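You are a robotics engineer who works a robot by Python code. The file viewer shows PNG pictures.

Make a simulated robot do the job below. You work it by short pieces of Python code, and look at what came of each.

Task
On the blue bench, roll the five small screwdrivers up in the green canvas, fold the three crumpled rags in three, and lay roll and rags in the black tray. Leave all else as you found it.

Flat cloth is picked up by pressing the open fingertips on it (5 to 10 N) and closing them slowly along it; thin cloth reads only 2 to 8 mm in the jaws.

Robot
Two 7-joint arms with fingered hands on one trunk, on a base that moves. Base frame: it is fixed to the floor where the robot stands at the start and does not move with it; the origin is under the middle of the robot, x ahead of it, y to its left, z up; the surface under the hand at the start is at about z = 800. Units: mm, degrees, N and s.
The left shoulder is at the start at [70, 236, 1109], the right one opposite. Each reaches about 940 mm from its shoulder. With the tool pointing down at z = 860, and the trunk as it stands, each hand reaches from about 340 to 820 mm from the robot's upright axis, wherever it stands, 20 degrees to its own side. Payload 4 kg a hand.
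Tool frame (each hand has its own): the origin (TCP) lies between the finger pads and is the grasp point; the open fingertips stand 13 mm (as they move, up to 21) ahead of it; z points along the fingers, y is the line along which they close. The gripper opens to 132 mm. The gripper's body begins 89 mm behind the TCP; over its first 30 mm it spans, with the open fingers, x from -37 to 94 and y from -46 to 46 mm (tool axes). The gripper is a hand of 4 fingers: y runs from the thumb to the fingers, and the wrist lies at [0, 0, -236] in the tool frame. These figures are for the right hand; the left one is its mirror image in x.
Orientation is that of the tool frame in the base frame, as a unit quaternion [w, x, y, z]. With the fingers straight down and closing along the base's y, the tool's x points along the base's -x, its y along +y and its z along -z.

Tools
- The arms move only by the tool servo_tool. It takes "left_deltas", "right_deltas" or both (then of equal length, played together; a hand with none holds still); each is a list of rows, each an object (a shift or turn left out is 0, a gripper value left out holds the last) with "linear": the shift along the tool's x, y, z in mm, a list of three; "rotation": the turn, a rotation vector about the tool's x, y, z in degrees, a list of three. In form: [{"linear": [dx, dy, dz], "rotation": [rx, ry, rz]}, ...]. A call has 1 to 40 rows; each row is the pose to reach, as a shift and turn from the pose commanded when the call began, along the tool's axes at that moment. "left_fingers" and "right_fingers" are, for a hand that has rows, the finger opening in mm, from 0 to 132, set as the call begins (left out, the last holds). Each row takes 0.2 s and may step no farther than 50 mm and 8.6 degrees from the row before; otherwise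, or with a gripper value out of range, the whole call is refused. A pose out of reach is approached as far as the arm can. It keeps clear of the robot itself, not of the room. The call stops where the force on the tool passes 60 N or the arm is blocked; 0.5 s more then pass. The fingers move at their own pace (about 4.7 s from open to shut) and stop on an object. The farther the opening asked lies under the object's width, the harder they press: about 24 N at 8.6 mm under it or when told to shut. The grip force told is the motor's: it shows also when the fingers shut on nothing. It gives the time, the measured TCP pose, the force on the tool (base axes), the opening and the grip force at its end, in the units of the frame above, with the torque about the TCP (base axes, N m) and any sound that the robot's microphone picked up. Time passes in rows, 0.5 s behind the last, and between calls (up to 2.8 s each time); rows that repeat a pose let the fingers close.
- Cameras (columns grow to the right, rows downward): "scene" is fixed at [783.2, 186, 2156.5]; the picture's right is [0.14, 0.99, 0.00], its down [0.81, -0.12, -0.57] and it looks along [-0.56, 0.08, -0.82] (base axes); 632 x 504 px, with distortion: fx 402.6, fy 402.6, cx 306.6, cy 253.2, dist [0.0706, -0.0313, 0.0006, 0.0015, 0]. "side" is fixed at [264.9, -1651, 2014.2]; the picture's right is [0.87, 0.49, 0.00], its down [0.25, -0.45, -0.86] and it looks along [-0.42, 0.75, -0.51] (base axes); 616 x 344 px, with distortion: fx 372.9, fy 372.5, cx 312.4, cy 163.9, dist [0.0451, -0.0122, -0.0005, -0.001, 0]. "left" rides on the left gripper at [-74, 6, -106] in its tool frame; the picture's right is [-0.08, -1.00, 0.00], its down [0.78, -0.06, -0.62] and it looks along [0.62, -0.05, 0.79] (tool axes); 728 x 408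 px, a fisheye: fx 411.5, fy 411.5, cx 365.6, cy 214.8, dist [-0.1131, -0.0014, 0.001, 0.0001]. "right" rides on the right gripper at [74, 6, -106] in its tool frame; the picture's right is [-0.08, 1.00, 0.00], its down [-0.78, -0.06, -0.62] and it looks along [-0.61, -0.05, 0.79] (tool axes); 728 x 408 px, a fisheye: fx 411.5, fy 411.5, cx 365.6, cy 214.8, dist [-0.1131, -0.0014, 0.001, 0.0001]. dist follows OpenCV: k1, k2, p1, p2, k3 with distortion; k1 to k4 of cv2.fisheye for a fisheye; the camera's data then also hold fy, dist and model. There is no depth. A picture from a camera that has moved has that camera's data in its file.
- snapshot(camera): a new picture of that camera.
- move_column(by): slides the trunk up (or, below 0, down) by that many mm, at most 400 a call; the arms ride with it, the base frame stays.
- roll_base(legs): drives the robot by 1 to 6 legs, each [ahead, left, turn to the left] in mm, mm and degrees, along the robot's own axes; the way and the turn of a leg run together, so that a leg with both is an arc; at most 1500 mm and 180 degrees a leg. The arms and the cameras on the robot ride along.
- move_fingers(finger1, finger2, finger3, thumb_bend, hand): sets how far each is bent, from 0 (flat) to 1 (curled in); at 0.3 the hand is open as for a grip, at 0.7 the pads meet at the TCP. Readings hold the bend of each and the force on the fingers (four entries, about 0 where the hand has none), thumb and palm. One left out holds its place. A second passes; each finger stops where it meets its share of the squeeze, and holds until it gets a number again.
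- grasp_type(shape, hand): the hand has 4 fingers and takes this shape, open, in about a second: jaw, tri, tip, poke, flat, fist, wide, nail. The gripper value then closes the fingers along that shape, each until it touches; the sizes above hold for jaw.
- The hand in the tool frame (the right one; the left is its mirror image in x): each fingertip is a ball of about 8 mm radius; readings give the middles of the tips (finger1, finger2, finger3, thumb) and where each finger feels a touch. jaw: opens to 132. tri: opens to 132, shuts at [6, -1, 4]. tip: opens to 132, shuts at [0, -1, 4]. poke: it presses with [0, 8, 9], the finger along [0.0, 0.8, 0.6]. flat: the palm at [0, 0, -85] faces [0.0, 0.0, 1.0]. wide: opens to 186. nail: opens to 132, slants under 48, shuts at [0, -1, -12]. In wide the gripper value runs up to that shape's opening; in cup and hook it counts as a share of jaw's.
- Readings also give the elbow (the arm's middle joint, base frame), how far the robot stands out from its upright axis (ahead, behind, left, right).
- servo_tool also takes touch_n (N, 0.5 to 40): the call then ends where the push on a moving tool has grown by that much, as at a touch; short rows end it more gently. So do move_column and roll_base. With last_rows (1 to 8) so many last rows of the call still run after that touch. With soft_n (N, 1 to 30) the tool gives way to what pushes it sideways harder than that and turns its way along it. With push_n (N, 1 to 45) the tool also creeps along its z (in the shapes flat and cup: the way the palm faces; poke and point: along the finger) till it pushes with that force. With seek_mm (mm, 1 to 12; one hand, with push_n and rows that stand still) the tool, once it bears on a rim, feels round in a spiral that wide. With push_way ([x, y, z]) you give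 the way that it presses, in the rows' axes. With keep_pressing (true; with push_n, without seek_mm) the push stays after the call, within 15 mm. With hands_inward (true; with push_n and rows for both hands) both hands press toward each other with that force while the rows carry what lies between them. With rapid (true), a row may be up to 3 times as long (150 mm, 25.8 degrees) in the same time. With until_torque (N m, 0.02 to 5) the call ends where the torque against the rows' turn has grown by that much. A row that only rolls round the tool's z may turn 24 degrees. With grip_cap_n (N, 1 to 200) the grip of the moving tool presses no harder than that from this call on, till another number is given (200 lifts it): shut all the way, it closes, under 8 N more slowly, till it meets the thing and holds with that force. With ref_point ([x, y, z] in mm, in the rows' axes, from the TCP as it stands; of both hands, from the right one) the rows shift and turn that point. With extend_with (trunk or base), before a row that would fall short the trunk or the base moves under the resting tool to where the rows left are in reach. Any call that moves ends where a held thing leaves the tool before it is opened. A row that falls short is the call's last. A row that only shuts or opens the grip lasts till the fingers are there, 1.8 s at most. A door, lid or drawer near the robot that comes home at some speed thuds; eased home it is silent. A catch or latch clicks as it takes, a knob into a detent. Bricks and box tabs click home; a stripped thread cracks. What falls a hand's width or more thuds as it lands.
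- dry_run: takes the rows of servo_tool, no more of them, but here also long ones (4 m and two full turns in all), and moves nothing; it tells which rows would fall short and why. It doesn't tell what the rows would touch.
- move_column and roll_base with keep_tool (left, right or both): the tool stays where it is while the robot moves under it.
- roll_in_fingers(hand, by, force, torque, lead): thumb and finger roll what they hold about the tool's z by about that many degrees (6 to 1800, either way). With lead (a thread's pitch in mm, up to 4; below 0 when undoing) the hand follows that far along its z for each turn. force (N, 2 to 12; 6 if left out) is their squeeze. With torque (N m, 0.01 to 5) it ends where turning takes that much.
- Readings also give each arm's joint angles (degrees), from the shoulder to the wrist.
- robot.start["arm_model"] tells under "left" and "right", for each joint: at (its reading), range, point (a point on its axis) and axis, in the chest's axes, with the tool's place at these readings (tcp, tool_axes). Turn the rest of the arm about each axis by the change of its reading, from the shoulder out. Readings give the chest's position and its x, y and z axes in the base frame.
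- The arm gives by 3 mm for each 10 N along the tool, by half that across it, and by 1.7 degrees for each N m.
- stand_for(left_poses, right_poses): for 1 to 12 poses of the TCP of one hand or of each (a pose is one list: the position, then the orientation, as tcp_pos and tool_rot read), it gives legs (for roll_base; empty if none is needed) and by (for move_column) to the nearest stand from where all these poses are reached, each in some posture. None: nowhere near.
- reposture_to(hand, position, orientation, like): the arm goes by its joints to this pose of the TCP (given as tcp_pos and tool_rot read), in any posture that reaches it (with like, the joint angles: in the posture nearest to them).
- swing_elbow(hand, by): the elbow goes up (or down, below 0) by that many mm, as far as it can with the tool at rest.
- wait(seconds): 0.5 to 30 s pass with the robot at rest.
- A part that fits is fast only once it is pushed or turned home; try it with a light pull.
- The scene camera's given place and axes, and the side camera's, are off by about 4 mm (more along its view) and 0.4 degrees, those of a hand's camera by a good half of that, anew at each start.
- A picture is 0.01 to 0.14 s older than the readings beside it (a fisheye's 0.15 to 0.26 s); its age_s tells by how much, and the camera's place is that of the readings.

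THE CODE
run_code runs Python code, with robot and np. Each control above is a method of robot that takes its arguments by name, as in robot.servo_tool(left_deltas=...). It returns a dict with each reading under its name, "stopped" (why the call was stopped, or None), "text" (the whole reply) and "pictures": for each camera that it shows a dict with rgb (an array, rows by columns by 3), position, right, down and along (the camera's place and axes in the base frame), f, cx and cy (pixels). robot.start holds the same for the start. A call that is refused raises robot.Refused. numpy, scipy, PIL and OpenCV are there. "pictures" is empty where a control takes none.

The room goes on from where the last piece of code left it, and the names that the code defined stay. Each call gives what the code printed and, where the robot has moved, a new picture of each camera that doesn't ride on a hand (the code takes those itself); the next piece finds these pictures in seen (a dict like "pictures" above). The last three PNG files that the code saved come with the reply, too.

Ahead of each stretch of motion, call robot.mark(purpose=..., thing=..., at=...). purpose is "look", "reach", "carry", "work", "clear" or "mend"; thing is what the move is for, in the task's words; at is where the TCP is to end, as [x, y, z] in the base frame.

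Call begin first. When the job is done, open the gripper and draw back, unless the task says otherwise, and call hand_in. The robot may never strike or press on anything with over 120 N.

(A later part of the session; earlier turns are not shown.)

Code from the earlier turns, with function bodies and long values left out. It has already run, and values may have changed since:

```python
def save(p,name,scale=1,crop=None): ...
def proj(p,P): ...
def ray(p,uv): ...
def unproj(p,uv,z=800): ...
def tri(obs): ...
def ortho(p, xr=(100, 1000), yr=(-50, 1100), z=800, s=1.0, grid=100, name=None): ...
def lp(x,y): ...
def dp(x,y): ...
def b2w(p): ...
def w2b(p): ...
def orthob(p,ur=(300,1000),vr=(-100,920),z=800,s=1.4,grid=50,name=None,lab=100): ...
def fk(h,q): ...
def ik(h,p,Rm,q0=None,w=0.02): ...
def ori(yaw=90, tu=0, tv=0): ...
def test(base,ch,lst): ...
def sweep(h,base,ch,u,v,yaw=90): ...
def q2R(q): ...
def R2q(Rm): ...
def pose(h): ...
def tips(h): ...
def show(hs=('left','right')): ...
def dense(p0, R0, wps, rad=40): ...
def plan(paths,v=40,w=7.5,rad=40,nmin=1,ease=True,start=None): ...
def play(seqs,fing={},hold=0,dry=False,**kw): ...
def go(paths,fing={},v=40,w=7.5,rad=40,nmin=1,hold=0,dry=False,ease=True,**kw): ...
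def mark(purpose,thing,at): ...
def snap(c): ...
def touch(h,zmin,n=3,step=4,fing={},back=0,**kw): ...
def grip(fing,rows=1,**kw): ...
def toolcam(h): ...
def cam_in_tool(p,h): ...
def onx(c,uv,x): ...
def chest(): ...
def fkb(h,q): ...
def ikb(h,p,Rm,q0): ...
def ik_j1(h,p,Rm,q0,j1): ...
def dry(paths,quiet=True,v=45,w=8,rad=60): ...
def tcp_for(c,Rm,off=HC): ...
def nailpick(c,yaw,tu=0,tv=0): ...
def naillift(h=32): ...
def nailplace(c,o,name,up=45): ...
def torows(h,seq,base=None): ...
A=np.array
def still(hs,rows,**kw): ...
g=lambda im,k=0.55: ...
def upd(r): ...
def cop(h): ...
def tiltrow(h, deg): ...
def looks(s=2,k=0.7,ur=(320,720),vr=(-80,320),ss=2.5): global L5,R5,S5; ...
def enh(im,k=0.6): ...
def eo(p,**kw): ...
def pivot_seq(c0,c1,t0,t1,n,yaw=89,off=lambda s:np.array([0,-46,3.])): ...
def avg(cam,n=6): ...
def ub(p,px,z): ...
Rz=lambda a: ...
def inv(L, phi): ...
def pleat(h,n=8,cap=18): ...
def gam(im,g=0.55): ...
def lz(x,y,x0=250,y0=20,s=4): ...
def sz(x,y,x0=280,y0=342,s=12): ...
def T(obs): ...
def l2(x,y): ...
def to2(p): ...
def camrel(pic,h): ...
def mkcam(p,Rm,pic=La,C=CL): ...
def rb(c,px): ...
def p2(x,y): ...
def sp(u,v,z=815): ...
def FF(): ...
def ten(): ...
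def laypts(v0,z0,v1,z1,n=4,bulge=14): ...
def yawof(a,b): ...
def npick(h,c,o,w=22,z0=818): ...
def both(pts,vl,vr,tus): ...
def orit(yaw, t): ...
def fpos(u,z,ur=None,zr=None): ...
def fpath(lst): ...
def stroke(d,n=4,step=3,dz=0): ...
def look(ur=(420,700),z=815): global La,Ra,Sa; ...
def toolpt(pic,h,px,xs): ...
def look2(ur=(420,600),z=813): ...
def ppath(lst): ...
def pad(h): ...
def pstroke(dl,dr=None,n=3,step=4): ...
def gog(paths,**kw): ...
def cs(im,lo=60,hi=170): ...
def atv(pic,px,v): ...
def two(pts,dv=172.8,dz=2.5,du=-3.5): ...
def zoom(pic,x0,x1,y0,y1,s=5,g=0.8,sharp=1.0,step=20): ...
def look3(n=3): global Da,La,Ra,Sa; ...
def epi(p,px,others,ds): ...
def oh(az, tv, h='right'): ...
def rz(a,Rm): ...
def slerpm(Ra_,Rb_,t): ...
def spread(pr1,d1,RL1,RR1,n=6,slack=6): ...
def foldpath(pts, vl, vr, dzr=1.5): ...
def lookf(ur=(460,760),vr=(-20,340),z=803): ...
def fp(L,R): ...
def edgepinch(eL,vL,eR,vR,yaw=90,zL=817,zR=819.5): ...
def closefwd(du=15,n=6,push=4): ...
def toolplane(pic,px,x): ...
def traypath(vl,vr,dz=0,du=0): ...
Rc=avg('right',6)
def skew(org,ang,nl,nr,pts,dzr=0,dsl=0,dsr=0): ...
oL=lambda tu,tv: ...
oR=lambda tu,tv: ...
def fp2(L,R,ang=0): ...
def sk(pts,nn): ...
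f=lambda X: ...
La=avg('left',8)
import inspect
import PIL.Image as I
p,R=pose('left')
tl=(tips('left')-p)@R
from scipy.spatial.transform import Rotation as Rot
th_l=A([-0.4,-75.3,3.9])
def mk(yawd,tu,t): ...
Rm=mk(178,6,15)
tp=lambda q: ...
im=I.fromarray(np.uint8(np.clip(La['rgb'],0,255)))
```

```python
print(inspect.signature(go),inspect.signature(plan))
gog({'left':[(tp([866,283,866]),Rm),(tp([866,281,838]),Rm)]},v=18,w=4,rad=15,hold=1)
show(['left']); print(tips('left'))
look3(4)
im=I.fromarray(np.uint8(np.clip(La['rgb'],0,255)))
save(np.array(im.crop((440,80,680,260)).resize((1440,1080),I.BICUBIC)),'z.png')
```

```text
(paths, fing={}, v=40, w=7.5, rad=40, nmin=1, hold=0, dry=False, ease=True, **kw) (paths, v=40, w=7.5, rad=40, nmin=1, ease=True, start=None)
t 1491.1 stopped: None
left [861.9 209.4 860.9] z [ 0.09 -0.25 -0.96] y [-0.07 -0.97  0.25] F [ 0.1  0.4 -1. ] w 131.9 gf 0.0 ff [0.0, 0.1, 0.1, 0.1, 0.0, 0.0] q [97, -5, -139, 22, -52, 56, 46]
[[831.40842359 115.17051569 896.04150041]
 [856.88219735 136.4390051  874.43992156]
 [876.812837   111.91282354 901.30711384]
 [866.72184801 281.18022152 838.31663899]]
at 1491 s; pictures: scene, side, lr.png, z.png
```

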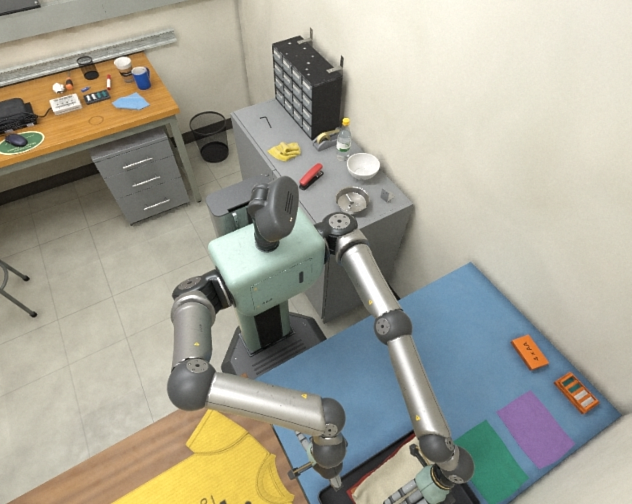

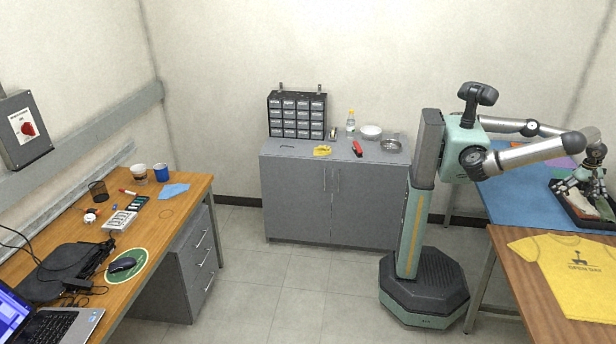

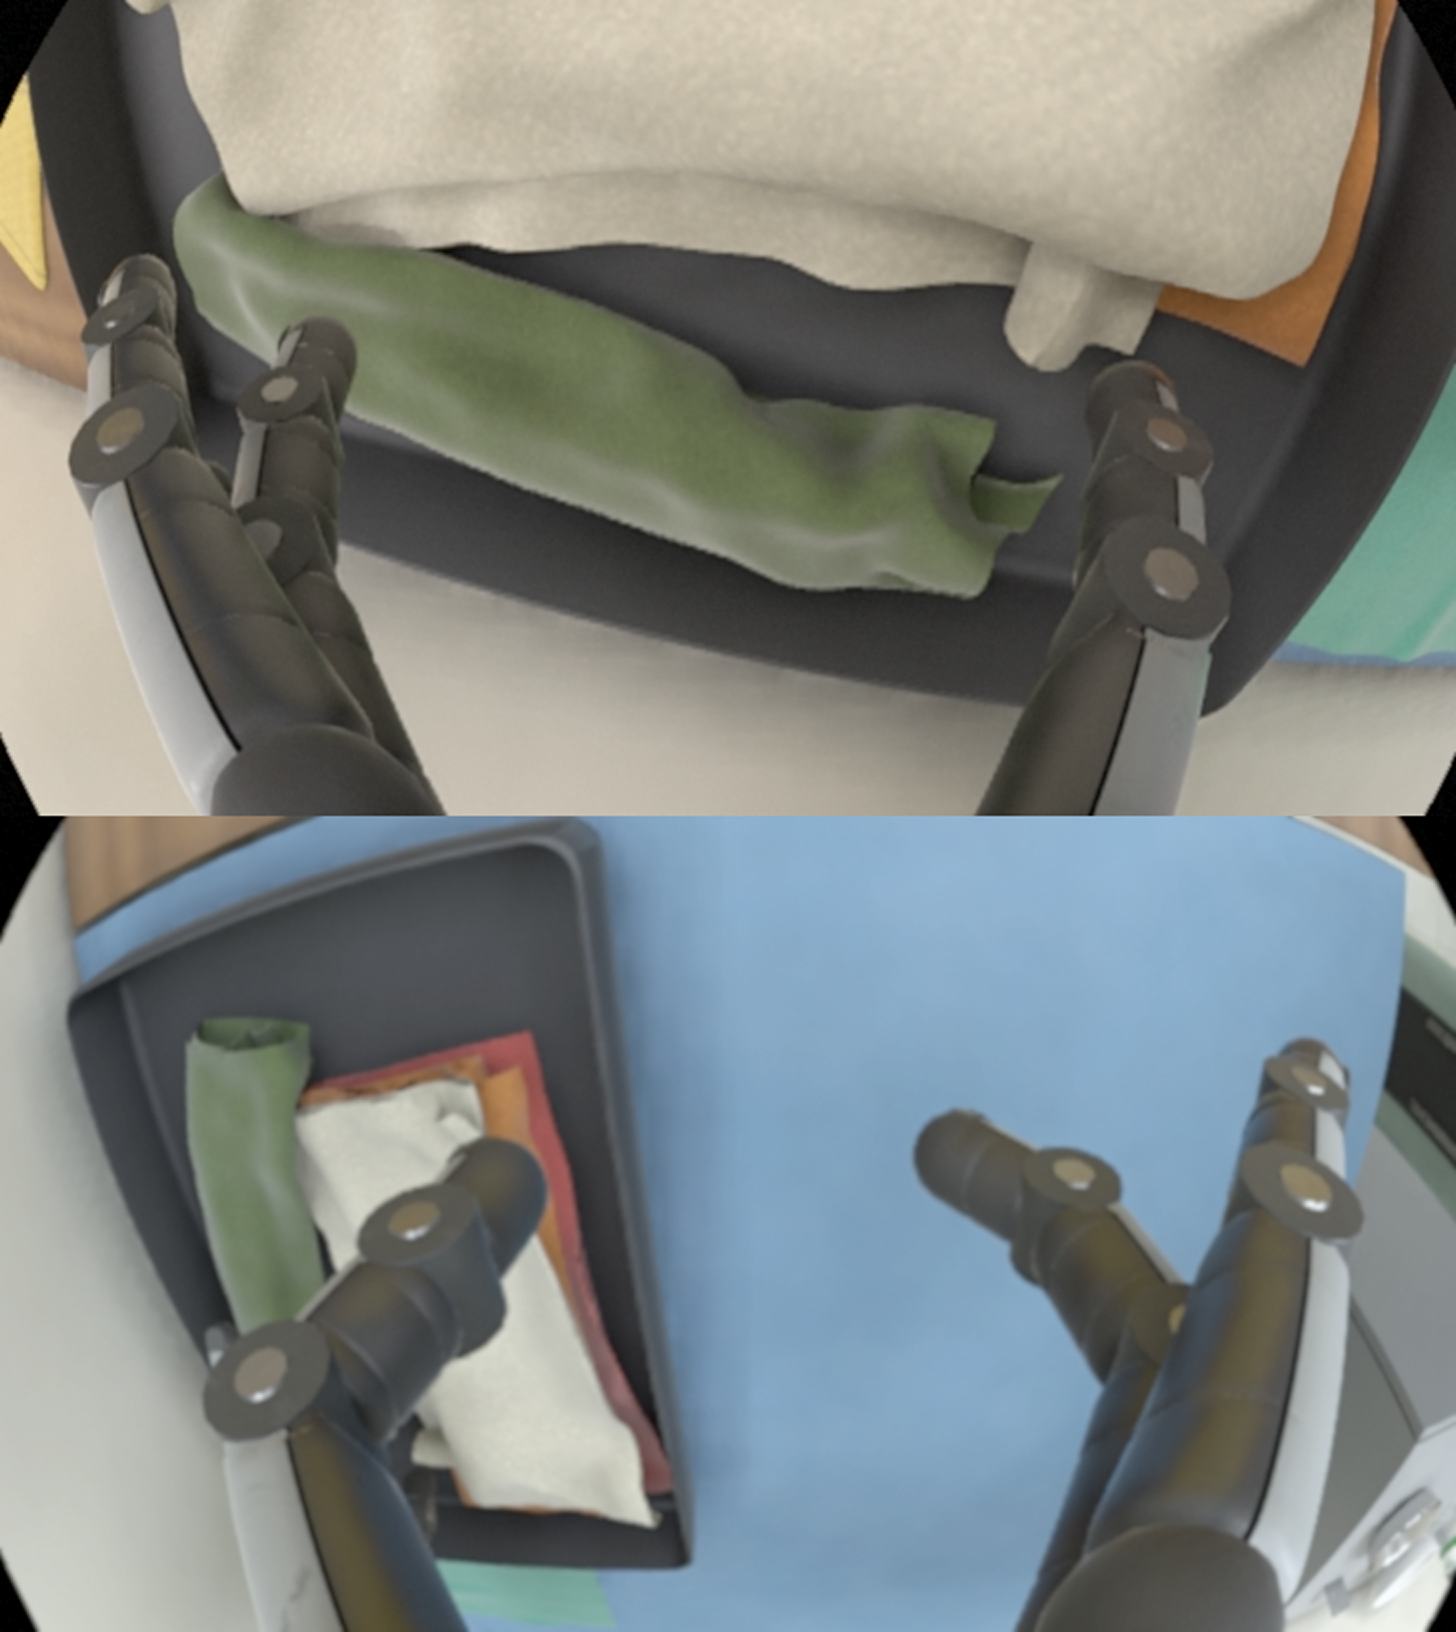

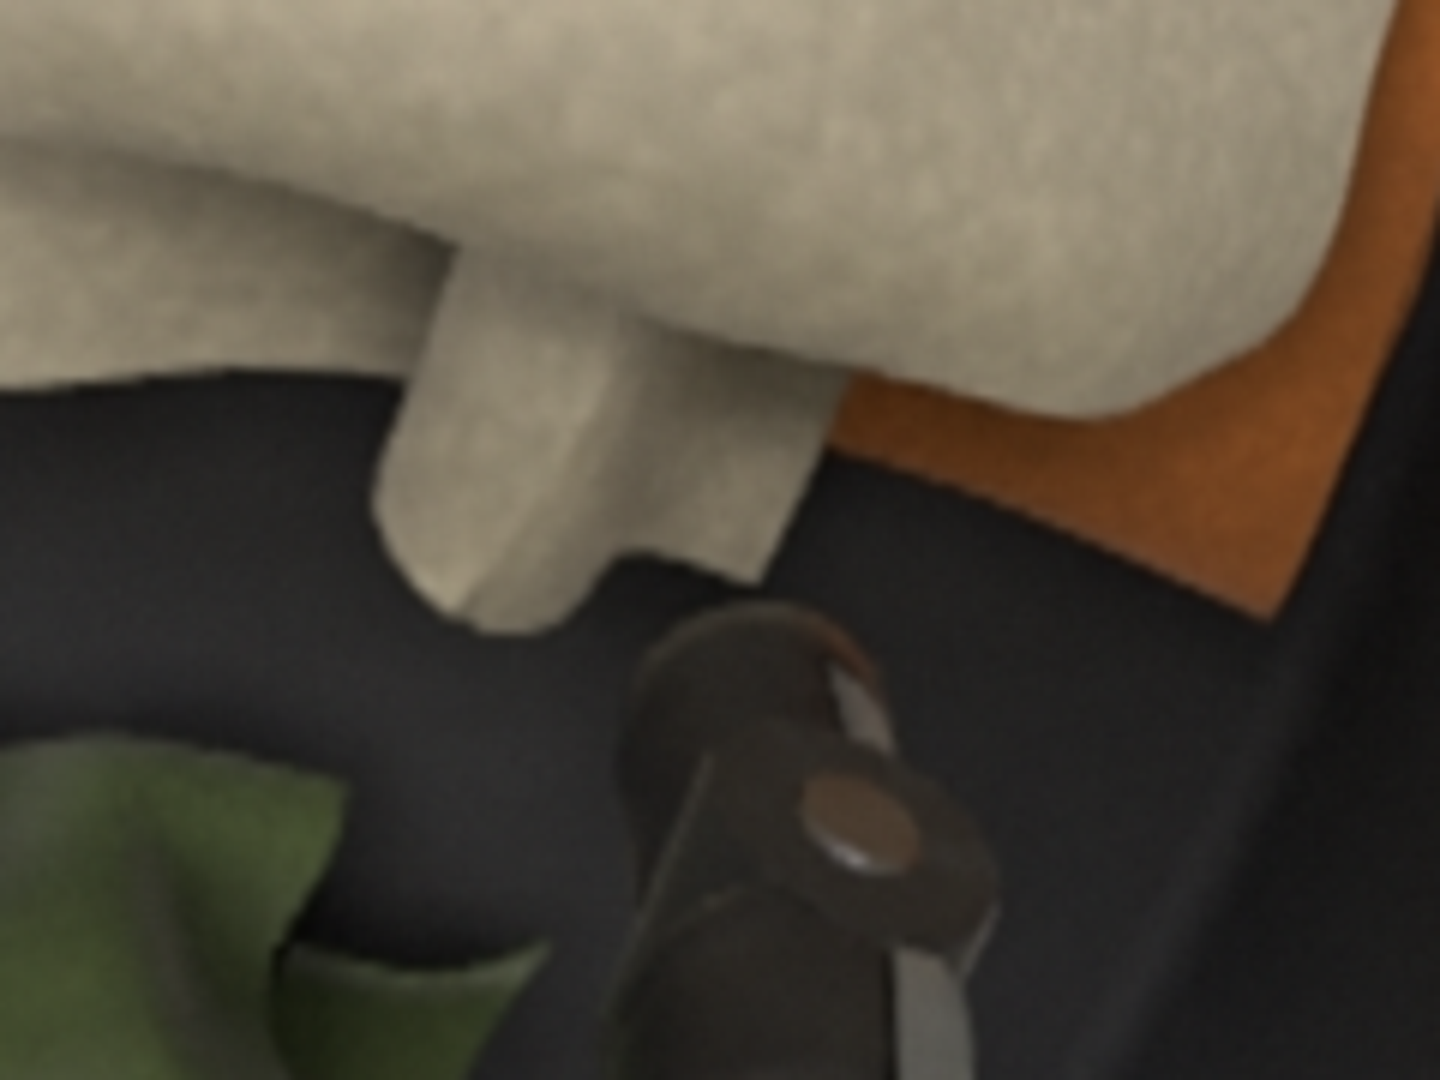

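```python
for nm,px in dict(corner=(757,583),footR=(630,550),meet=(828,448),orCorner=(1272,625),thumb=(750,735)).items():
    q=(440+px[0]/6,80+px[1]/6)
    print(nm,[np.round(ub(La,q,z),1).tolist() for z in (808,815,822,838.3)])
```

```text
corner [[876.4, 287.7, 808.0], [871.8, 285.1, 815.0], [867.1, 282.5, 822.0], [856.3, 276.6, 838.3]]
footR [[876.2, 276.8, 808.0], [871.6, 274.7, 815.0], [866.9, 272.7, 822.0], [856.1, 267.9, 838.3]]
meet [[863.4, 289.6, 808.0], [859.4, 286.9, 815.0], [855.3, 284.3, 822.0], [845.9, 278.1, 838.3]]
orCorner [[867.4, 335.6, 808.0], [863.2, 330.8, 815.0], [858.9, 326.0, 822.0], [849.1, 314.7, 838.3]]
thumb [[890.6, 291.8, 808.0], [885.3, 289.1, 815.0], [880.0, 286.3, 822.0], [867.6, 279.9, 838.3]]
at 1491 s; pictures: none, as the robot has not moved
```

```python
seq=[(tp([868,280.5,z]),Rm) for z in (832,826,821,818,816,814,812,810)]
r=play({'left':seq},touch_n=2.0)
show(['left']); print(tips('left'))
look3(4)
im=I.fromarray(np.uint8(np.clip(La['rgb'],0,255)))
save(np.array(im.crop((440,80,680,260)).resize((1440,1080),I.BICUBIC)),'z.png')
```

```text
STOP: stopped in row 8 (left hand): the force on the tool changed by as much as was asked; the commanded pose now lies on the row's line, as far along as the tool got
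t 1493.4 stopped: stopped in row 8 (left hand): the force on the tool changed by as much as was asked; the commanded pose now lies on the row's line, as far along as the tool got
left [864.2 208.9 837.1] z [ 0.1  -0.26 -0.96] y [-0.06 -0.96  0.26] F [0.5 0.  1.6] w 131.9 gf 0.1 ff [0.1, 0.0, 0.1, 0.1, 0.0, 0.0] q [94, -6, -140, 20, -49, 56, 48]
[[834.41020814 114.6969477  872.82531693]
 [859.81848294 136.01331357 851.19380941]
 [879.81129712 111.87420287 878.3636588 ]
 [868.61008789 280.54352614 813.97210424]]
at 1493 s; pictures: scene, side, lr.png, z.png
```

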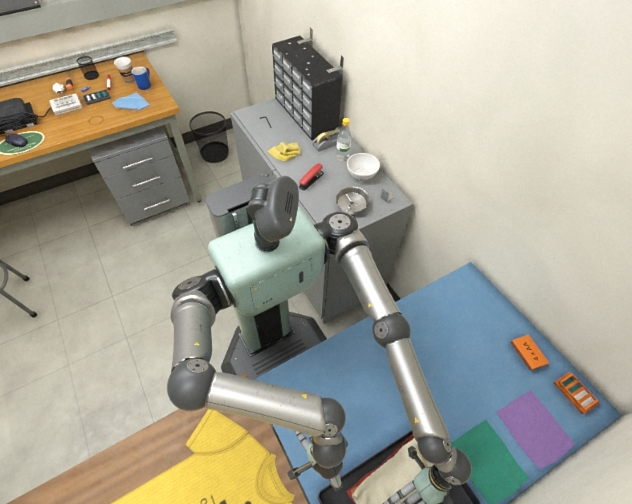

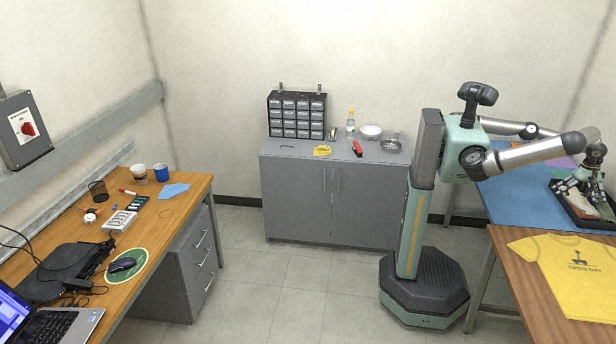

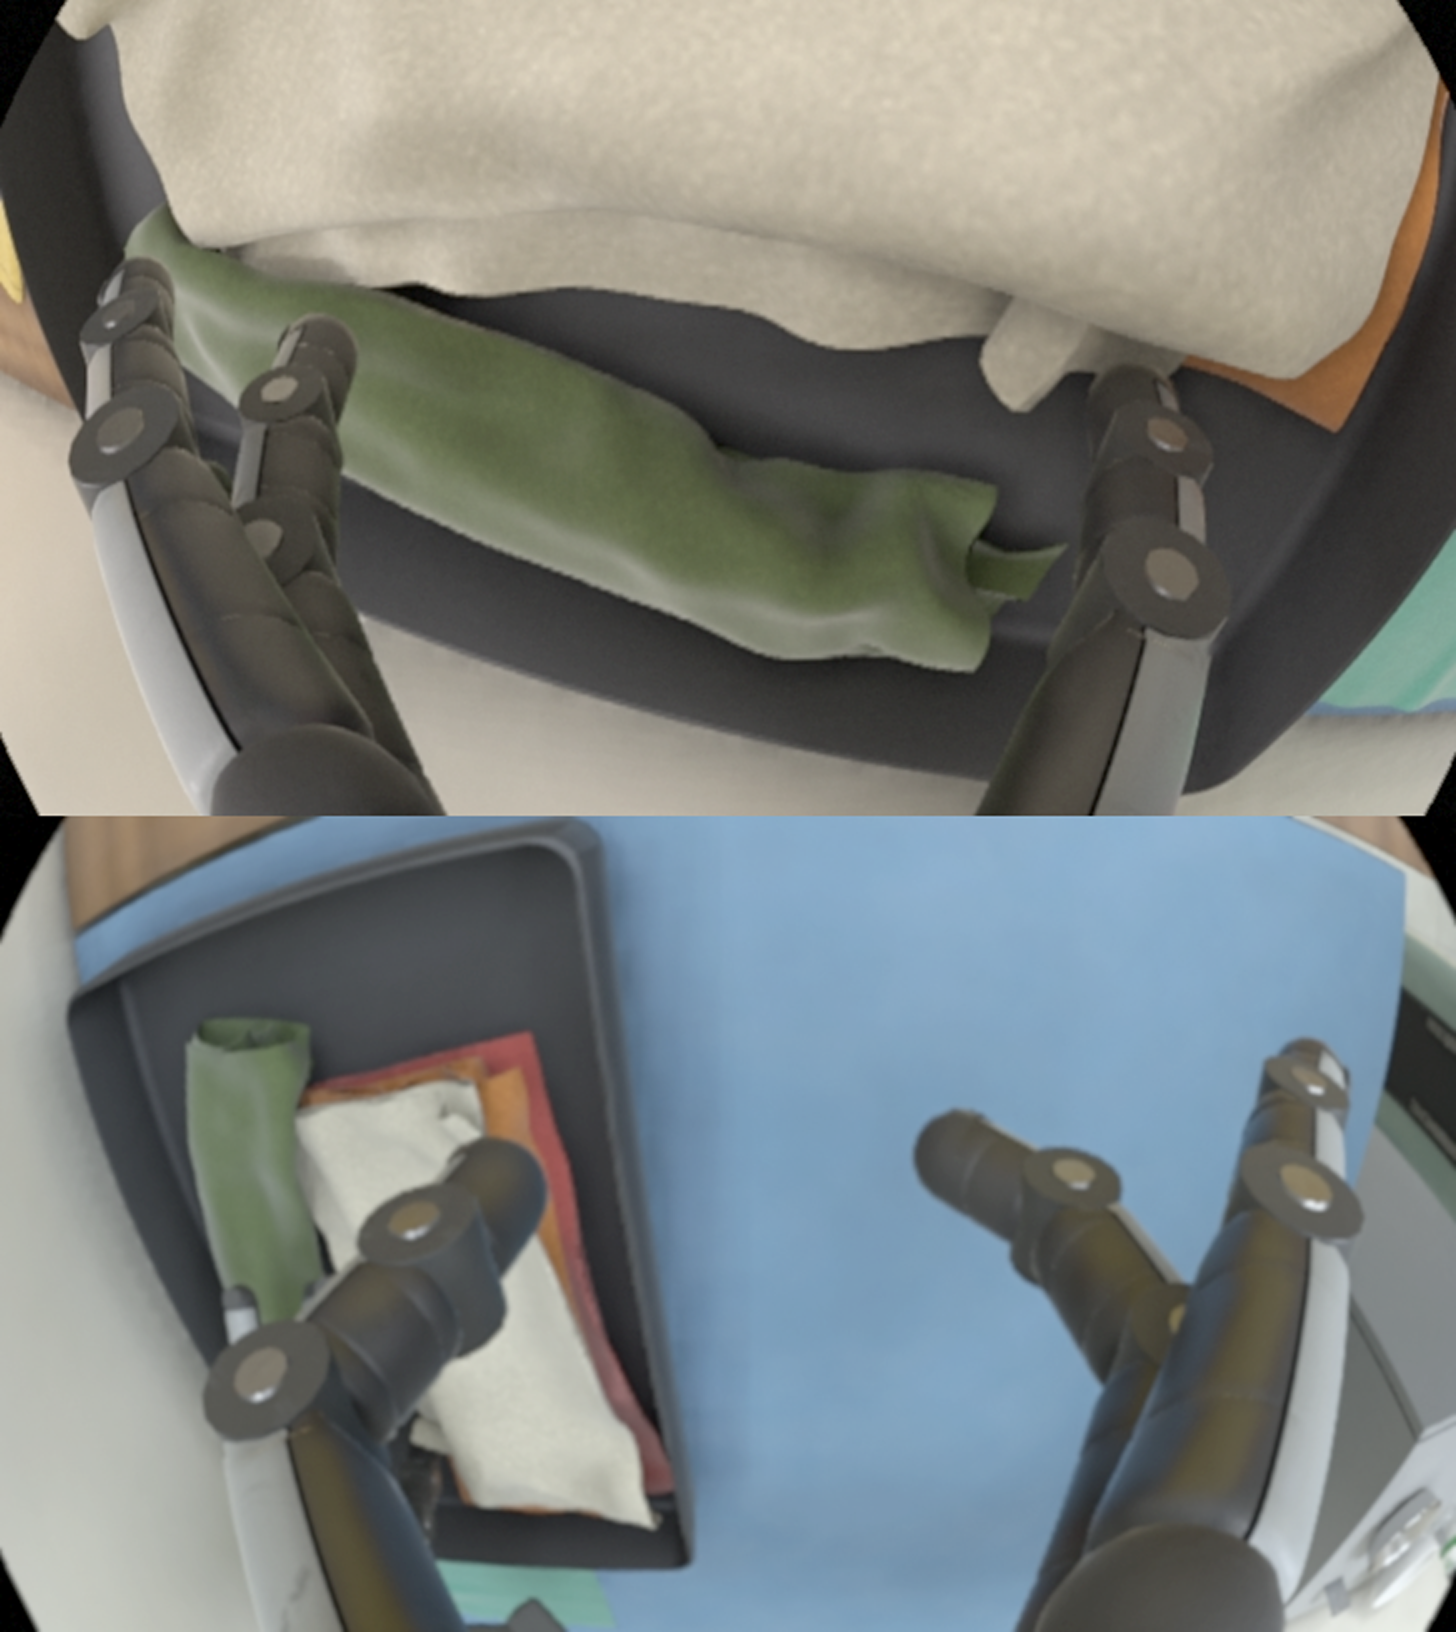

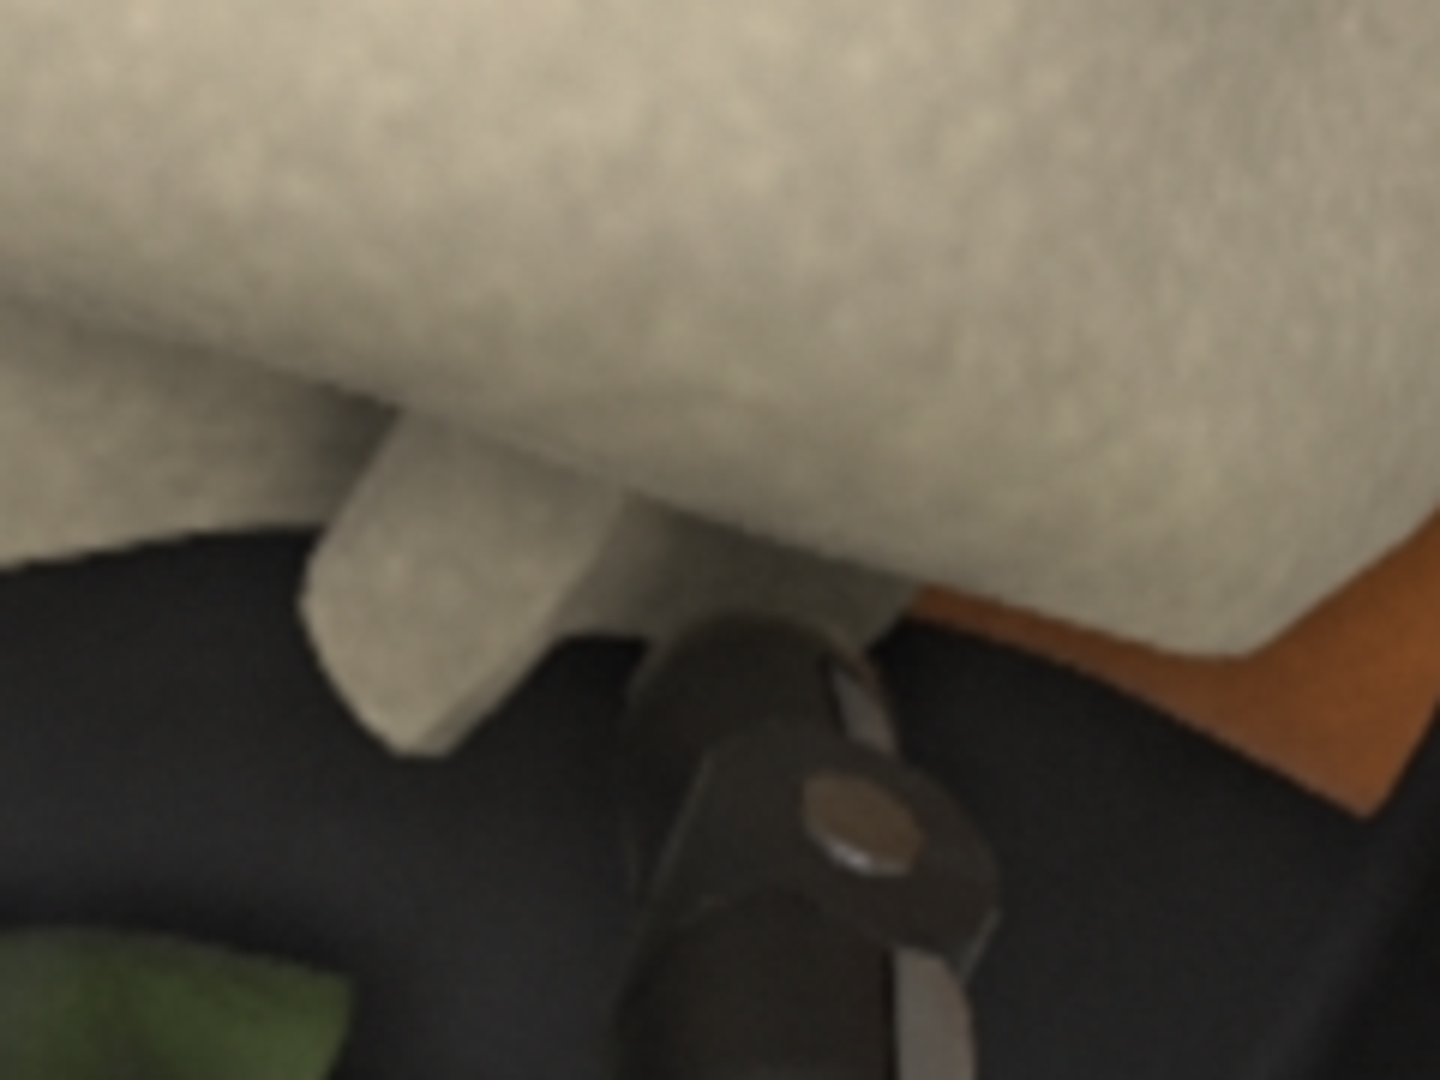

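```python
pc,Rc=cop('left')
pw=(Rc.T@A([0,0,-1.])).tolist()
seq=[(pc+A([0.06*d,d,0]),Rc) for d in (0,2,5,8,11,14,16)]
r=play({'left':seq},push_n=3,push_way=pw)
show(['left']); print(tips('left'))
look3(4)
im=I.fromarray(np.uint8(np.clip(La['rgb'],0,255)))
save(np.array(im.crop((440,80,680,260)).resize((1440,1080),I.BICUBIC)),'z.png')
```

```text
Traceback (most recent call last):
  File "code447", line 1, in <module>
    pc,Rc=cop('left')
    ^^^^^
ValueError: too many values to unpack (expected 2)
at 1493 s; pictures: none, as the robot has not moved
```

```python
pc,Rc=pose('left'); Rc=Rm
pw=(Rc.T@A([0,0,-1.])).tolist()
p0=tp([868,280.5,813.5])
print(pc,p0)
seq=[(p0+A([0.06*d,d,0]),Rc) for d in (0,2,5,8,11,14,16)]
r=play({'left':seq},push_n=3,push_way=pw)
show(['left']); print(tips('left'))
look3(4)
im=I.fromarray(np.uint8(np.clip(La['rgb'],0,255)))
save(np.array(im.crop((440,80,680,260)).resize((1440,1080),I.BICUBIC)),'z.png')
```

```text
[864.23498405 208.90960328 837.1       ] [863.4771856  208.80491258 836.40891944]
t 1495.3 stopped: None
left [863.9 224.6 835.9] z [ 0.09 -0.25 -0.96] y [-0.06 -0.97  0.25] F [ 0.5 -0.2  3.9] w 131.9 gf 0.1 ff [0.0, 0.0, 0.0, 0.1, 0.1, 0.0] q [94, -4, -141, 21, -49, 56, 47]
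[[834.11472687 130.17726297 871.11804322]
 [859.37181229 151.59762411 849.41233511]
 [879.56023032 127.16158249 876.16897255]
 [868.26001553 296.41407073 813.34397458]]
at 1495 s; pictures: scene, side, lr.png, z.png
```

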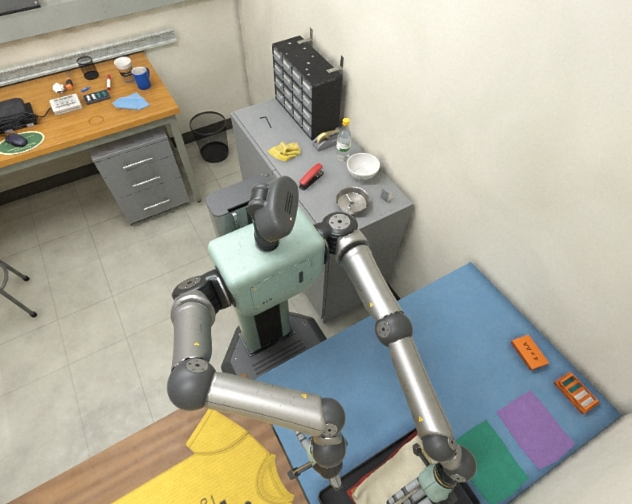

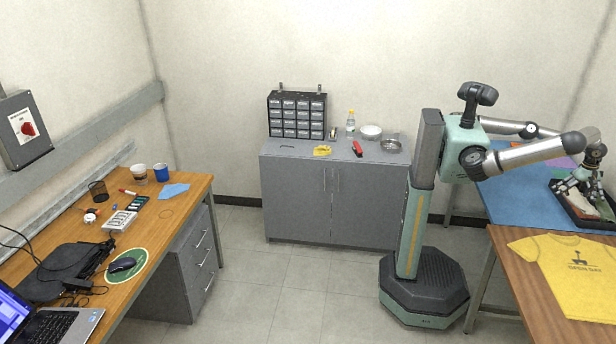

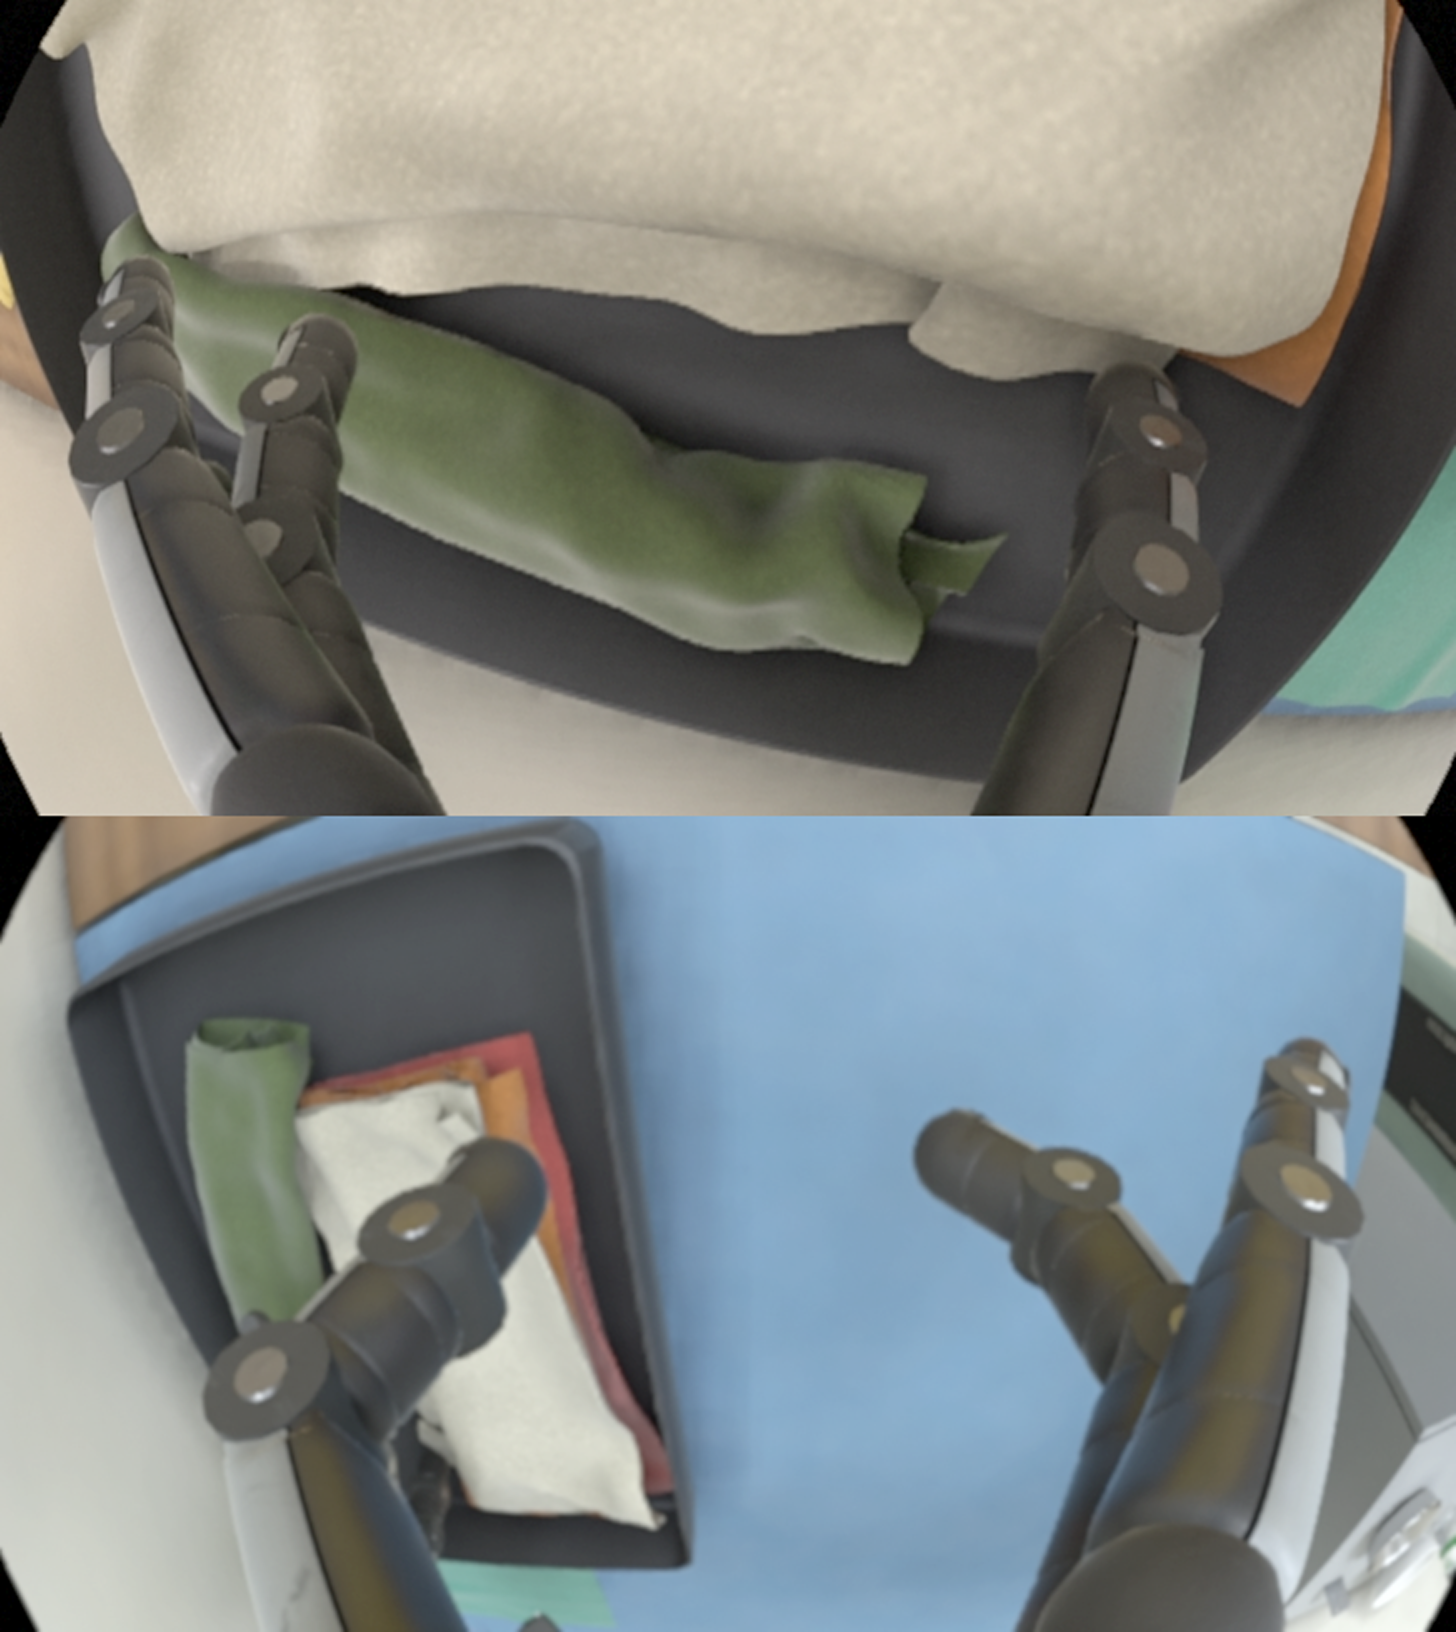

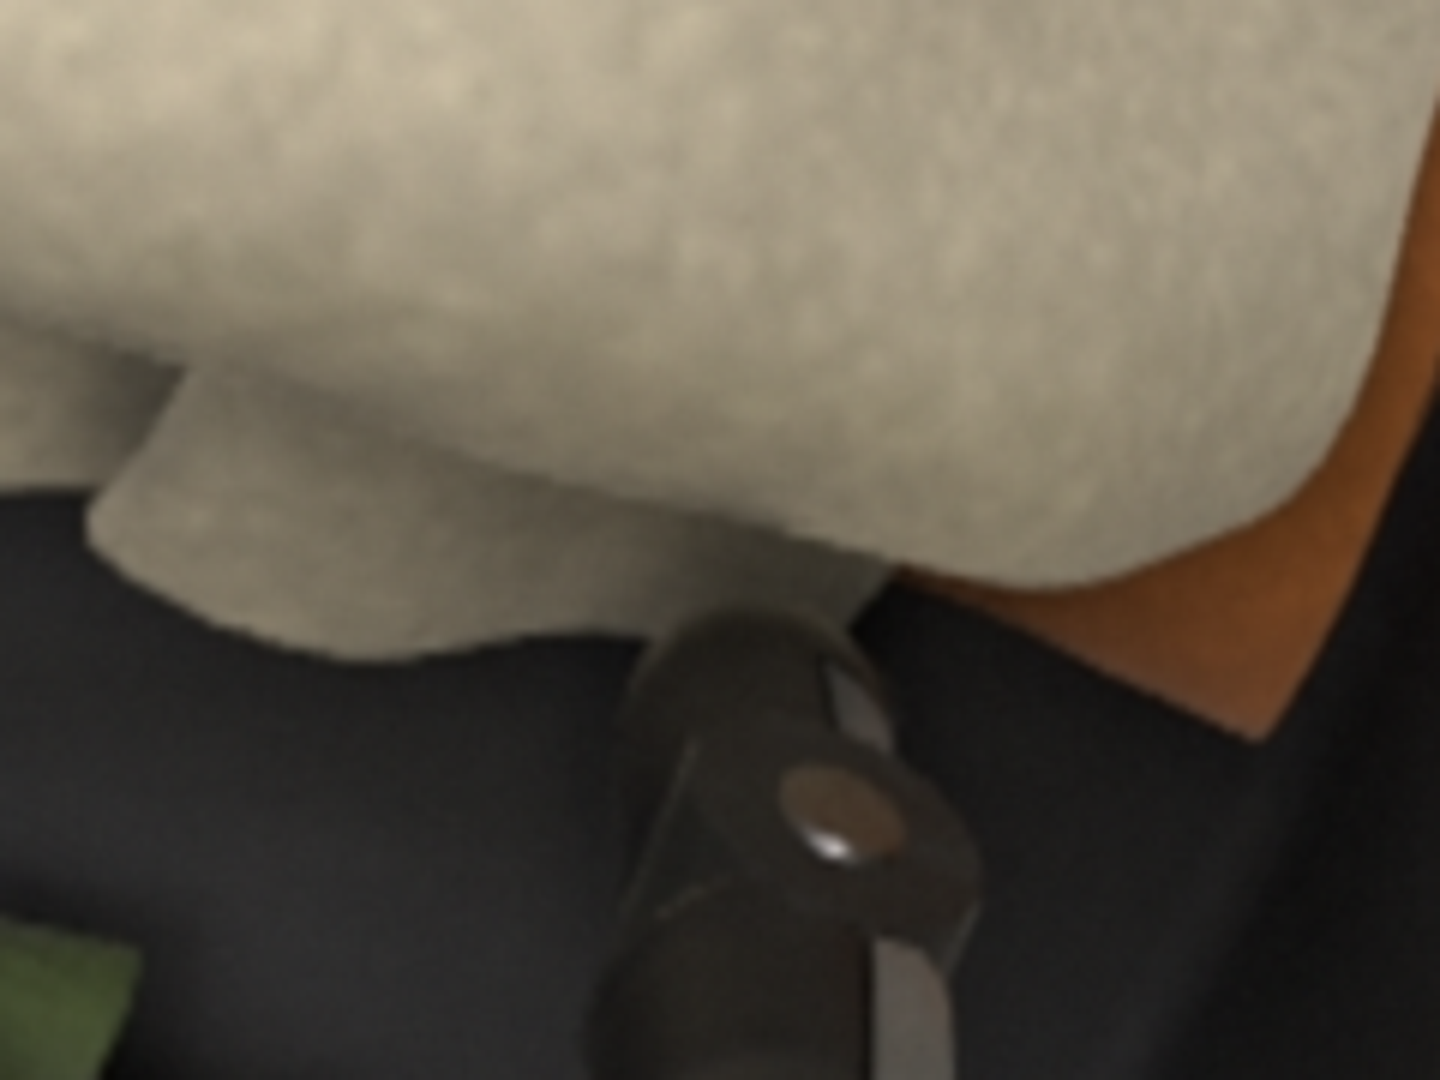

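```python
pc,Rc=pose('left'); Rc=Rm
p0=A([864.4,224.8,pc[2]-0.8])
seq=[(p0+A([0.06*d,d,0]),Rc) for d in (2,5,8,11,14,17)]
r=play({'left':seq},push_n=3,push_way=pw)
show(['left']); print(tips('left'))
look3(4)
im=I.fromarray(np.uint8(np.clip(La['rgb'],0,255)))
save(np.array(im.crop((380,80,680,260)).resize((1500,900),I.BICUBIC)),'z.png')
```

```text
t 1496.9 stopped: None
left [864.9 241.7 836.3] z [ 0.09 -0.26 -0.96] y [-0.06 -0.97  0.25] F [ 0.3 -1.3  3. ] w 131.9 gf 0.0 ff [0.0, 0.1, 0.0, 0.0, 0.4, 0.1] q [95, -2, -139, 22, -50, 56, 45]
[[834.87652387 147.47215567 871.85731893]
 [860.24354173 168.74669499 850.13639856]
 [880.2995852  144.39986711 877.07330804]
 [870.14492553 314.43482299 814.44897837]]
at 1497 s; pictures: scene, side, lr.png, z.png
```

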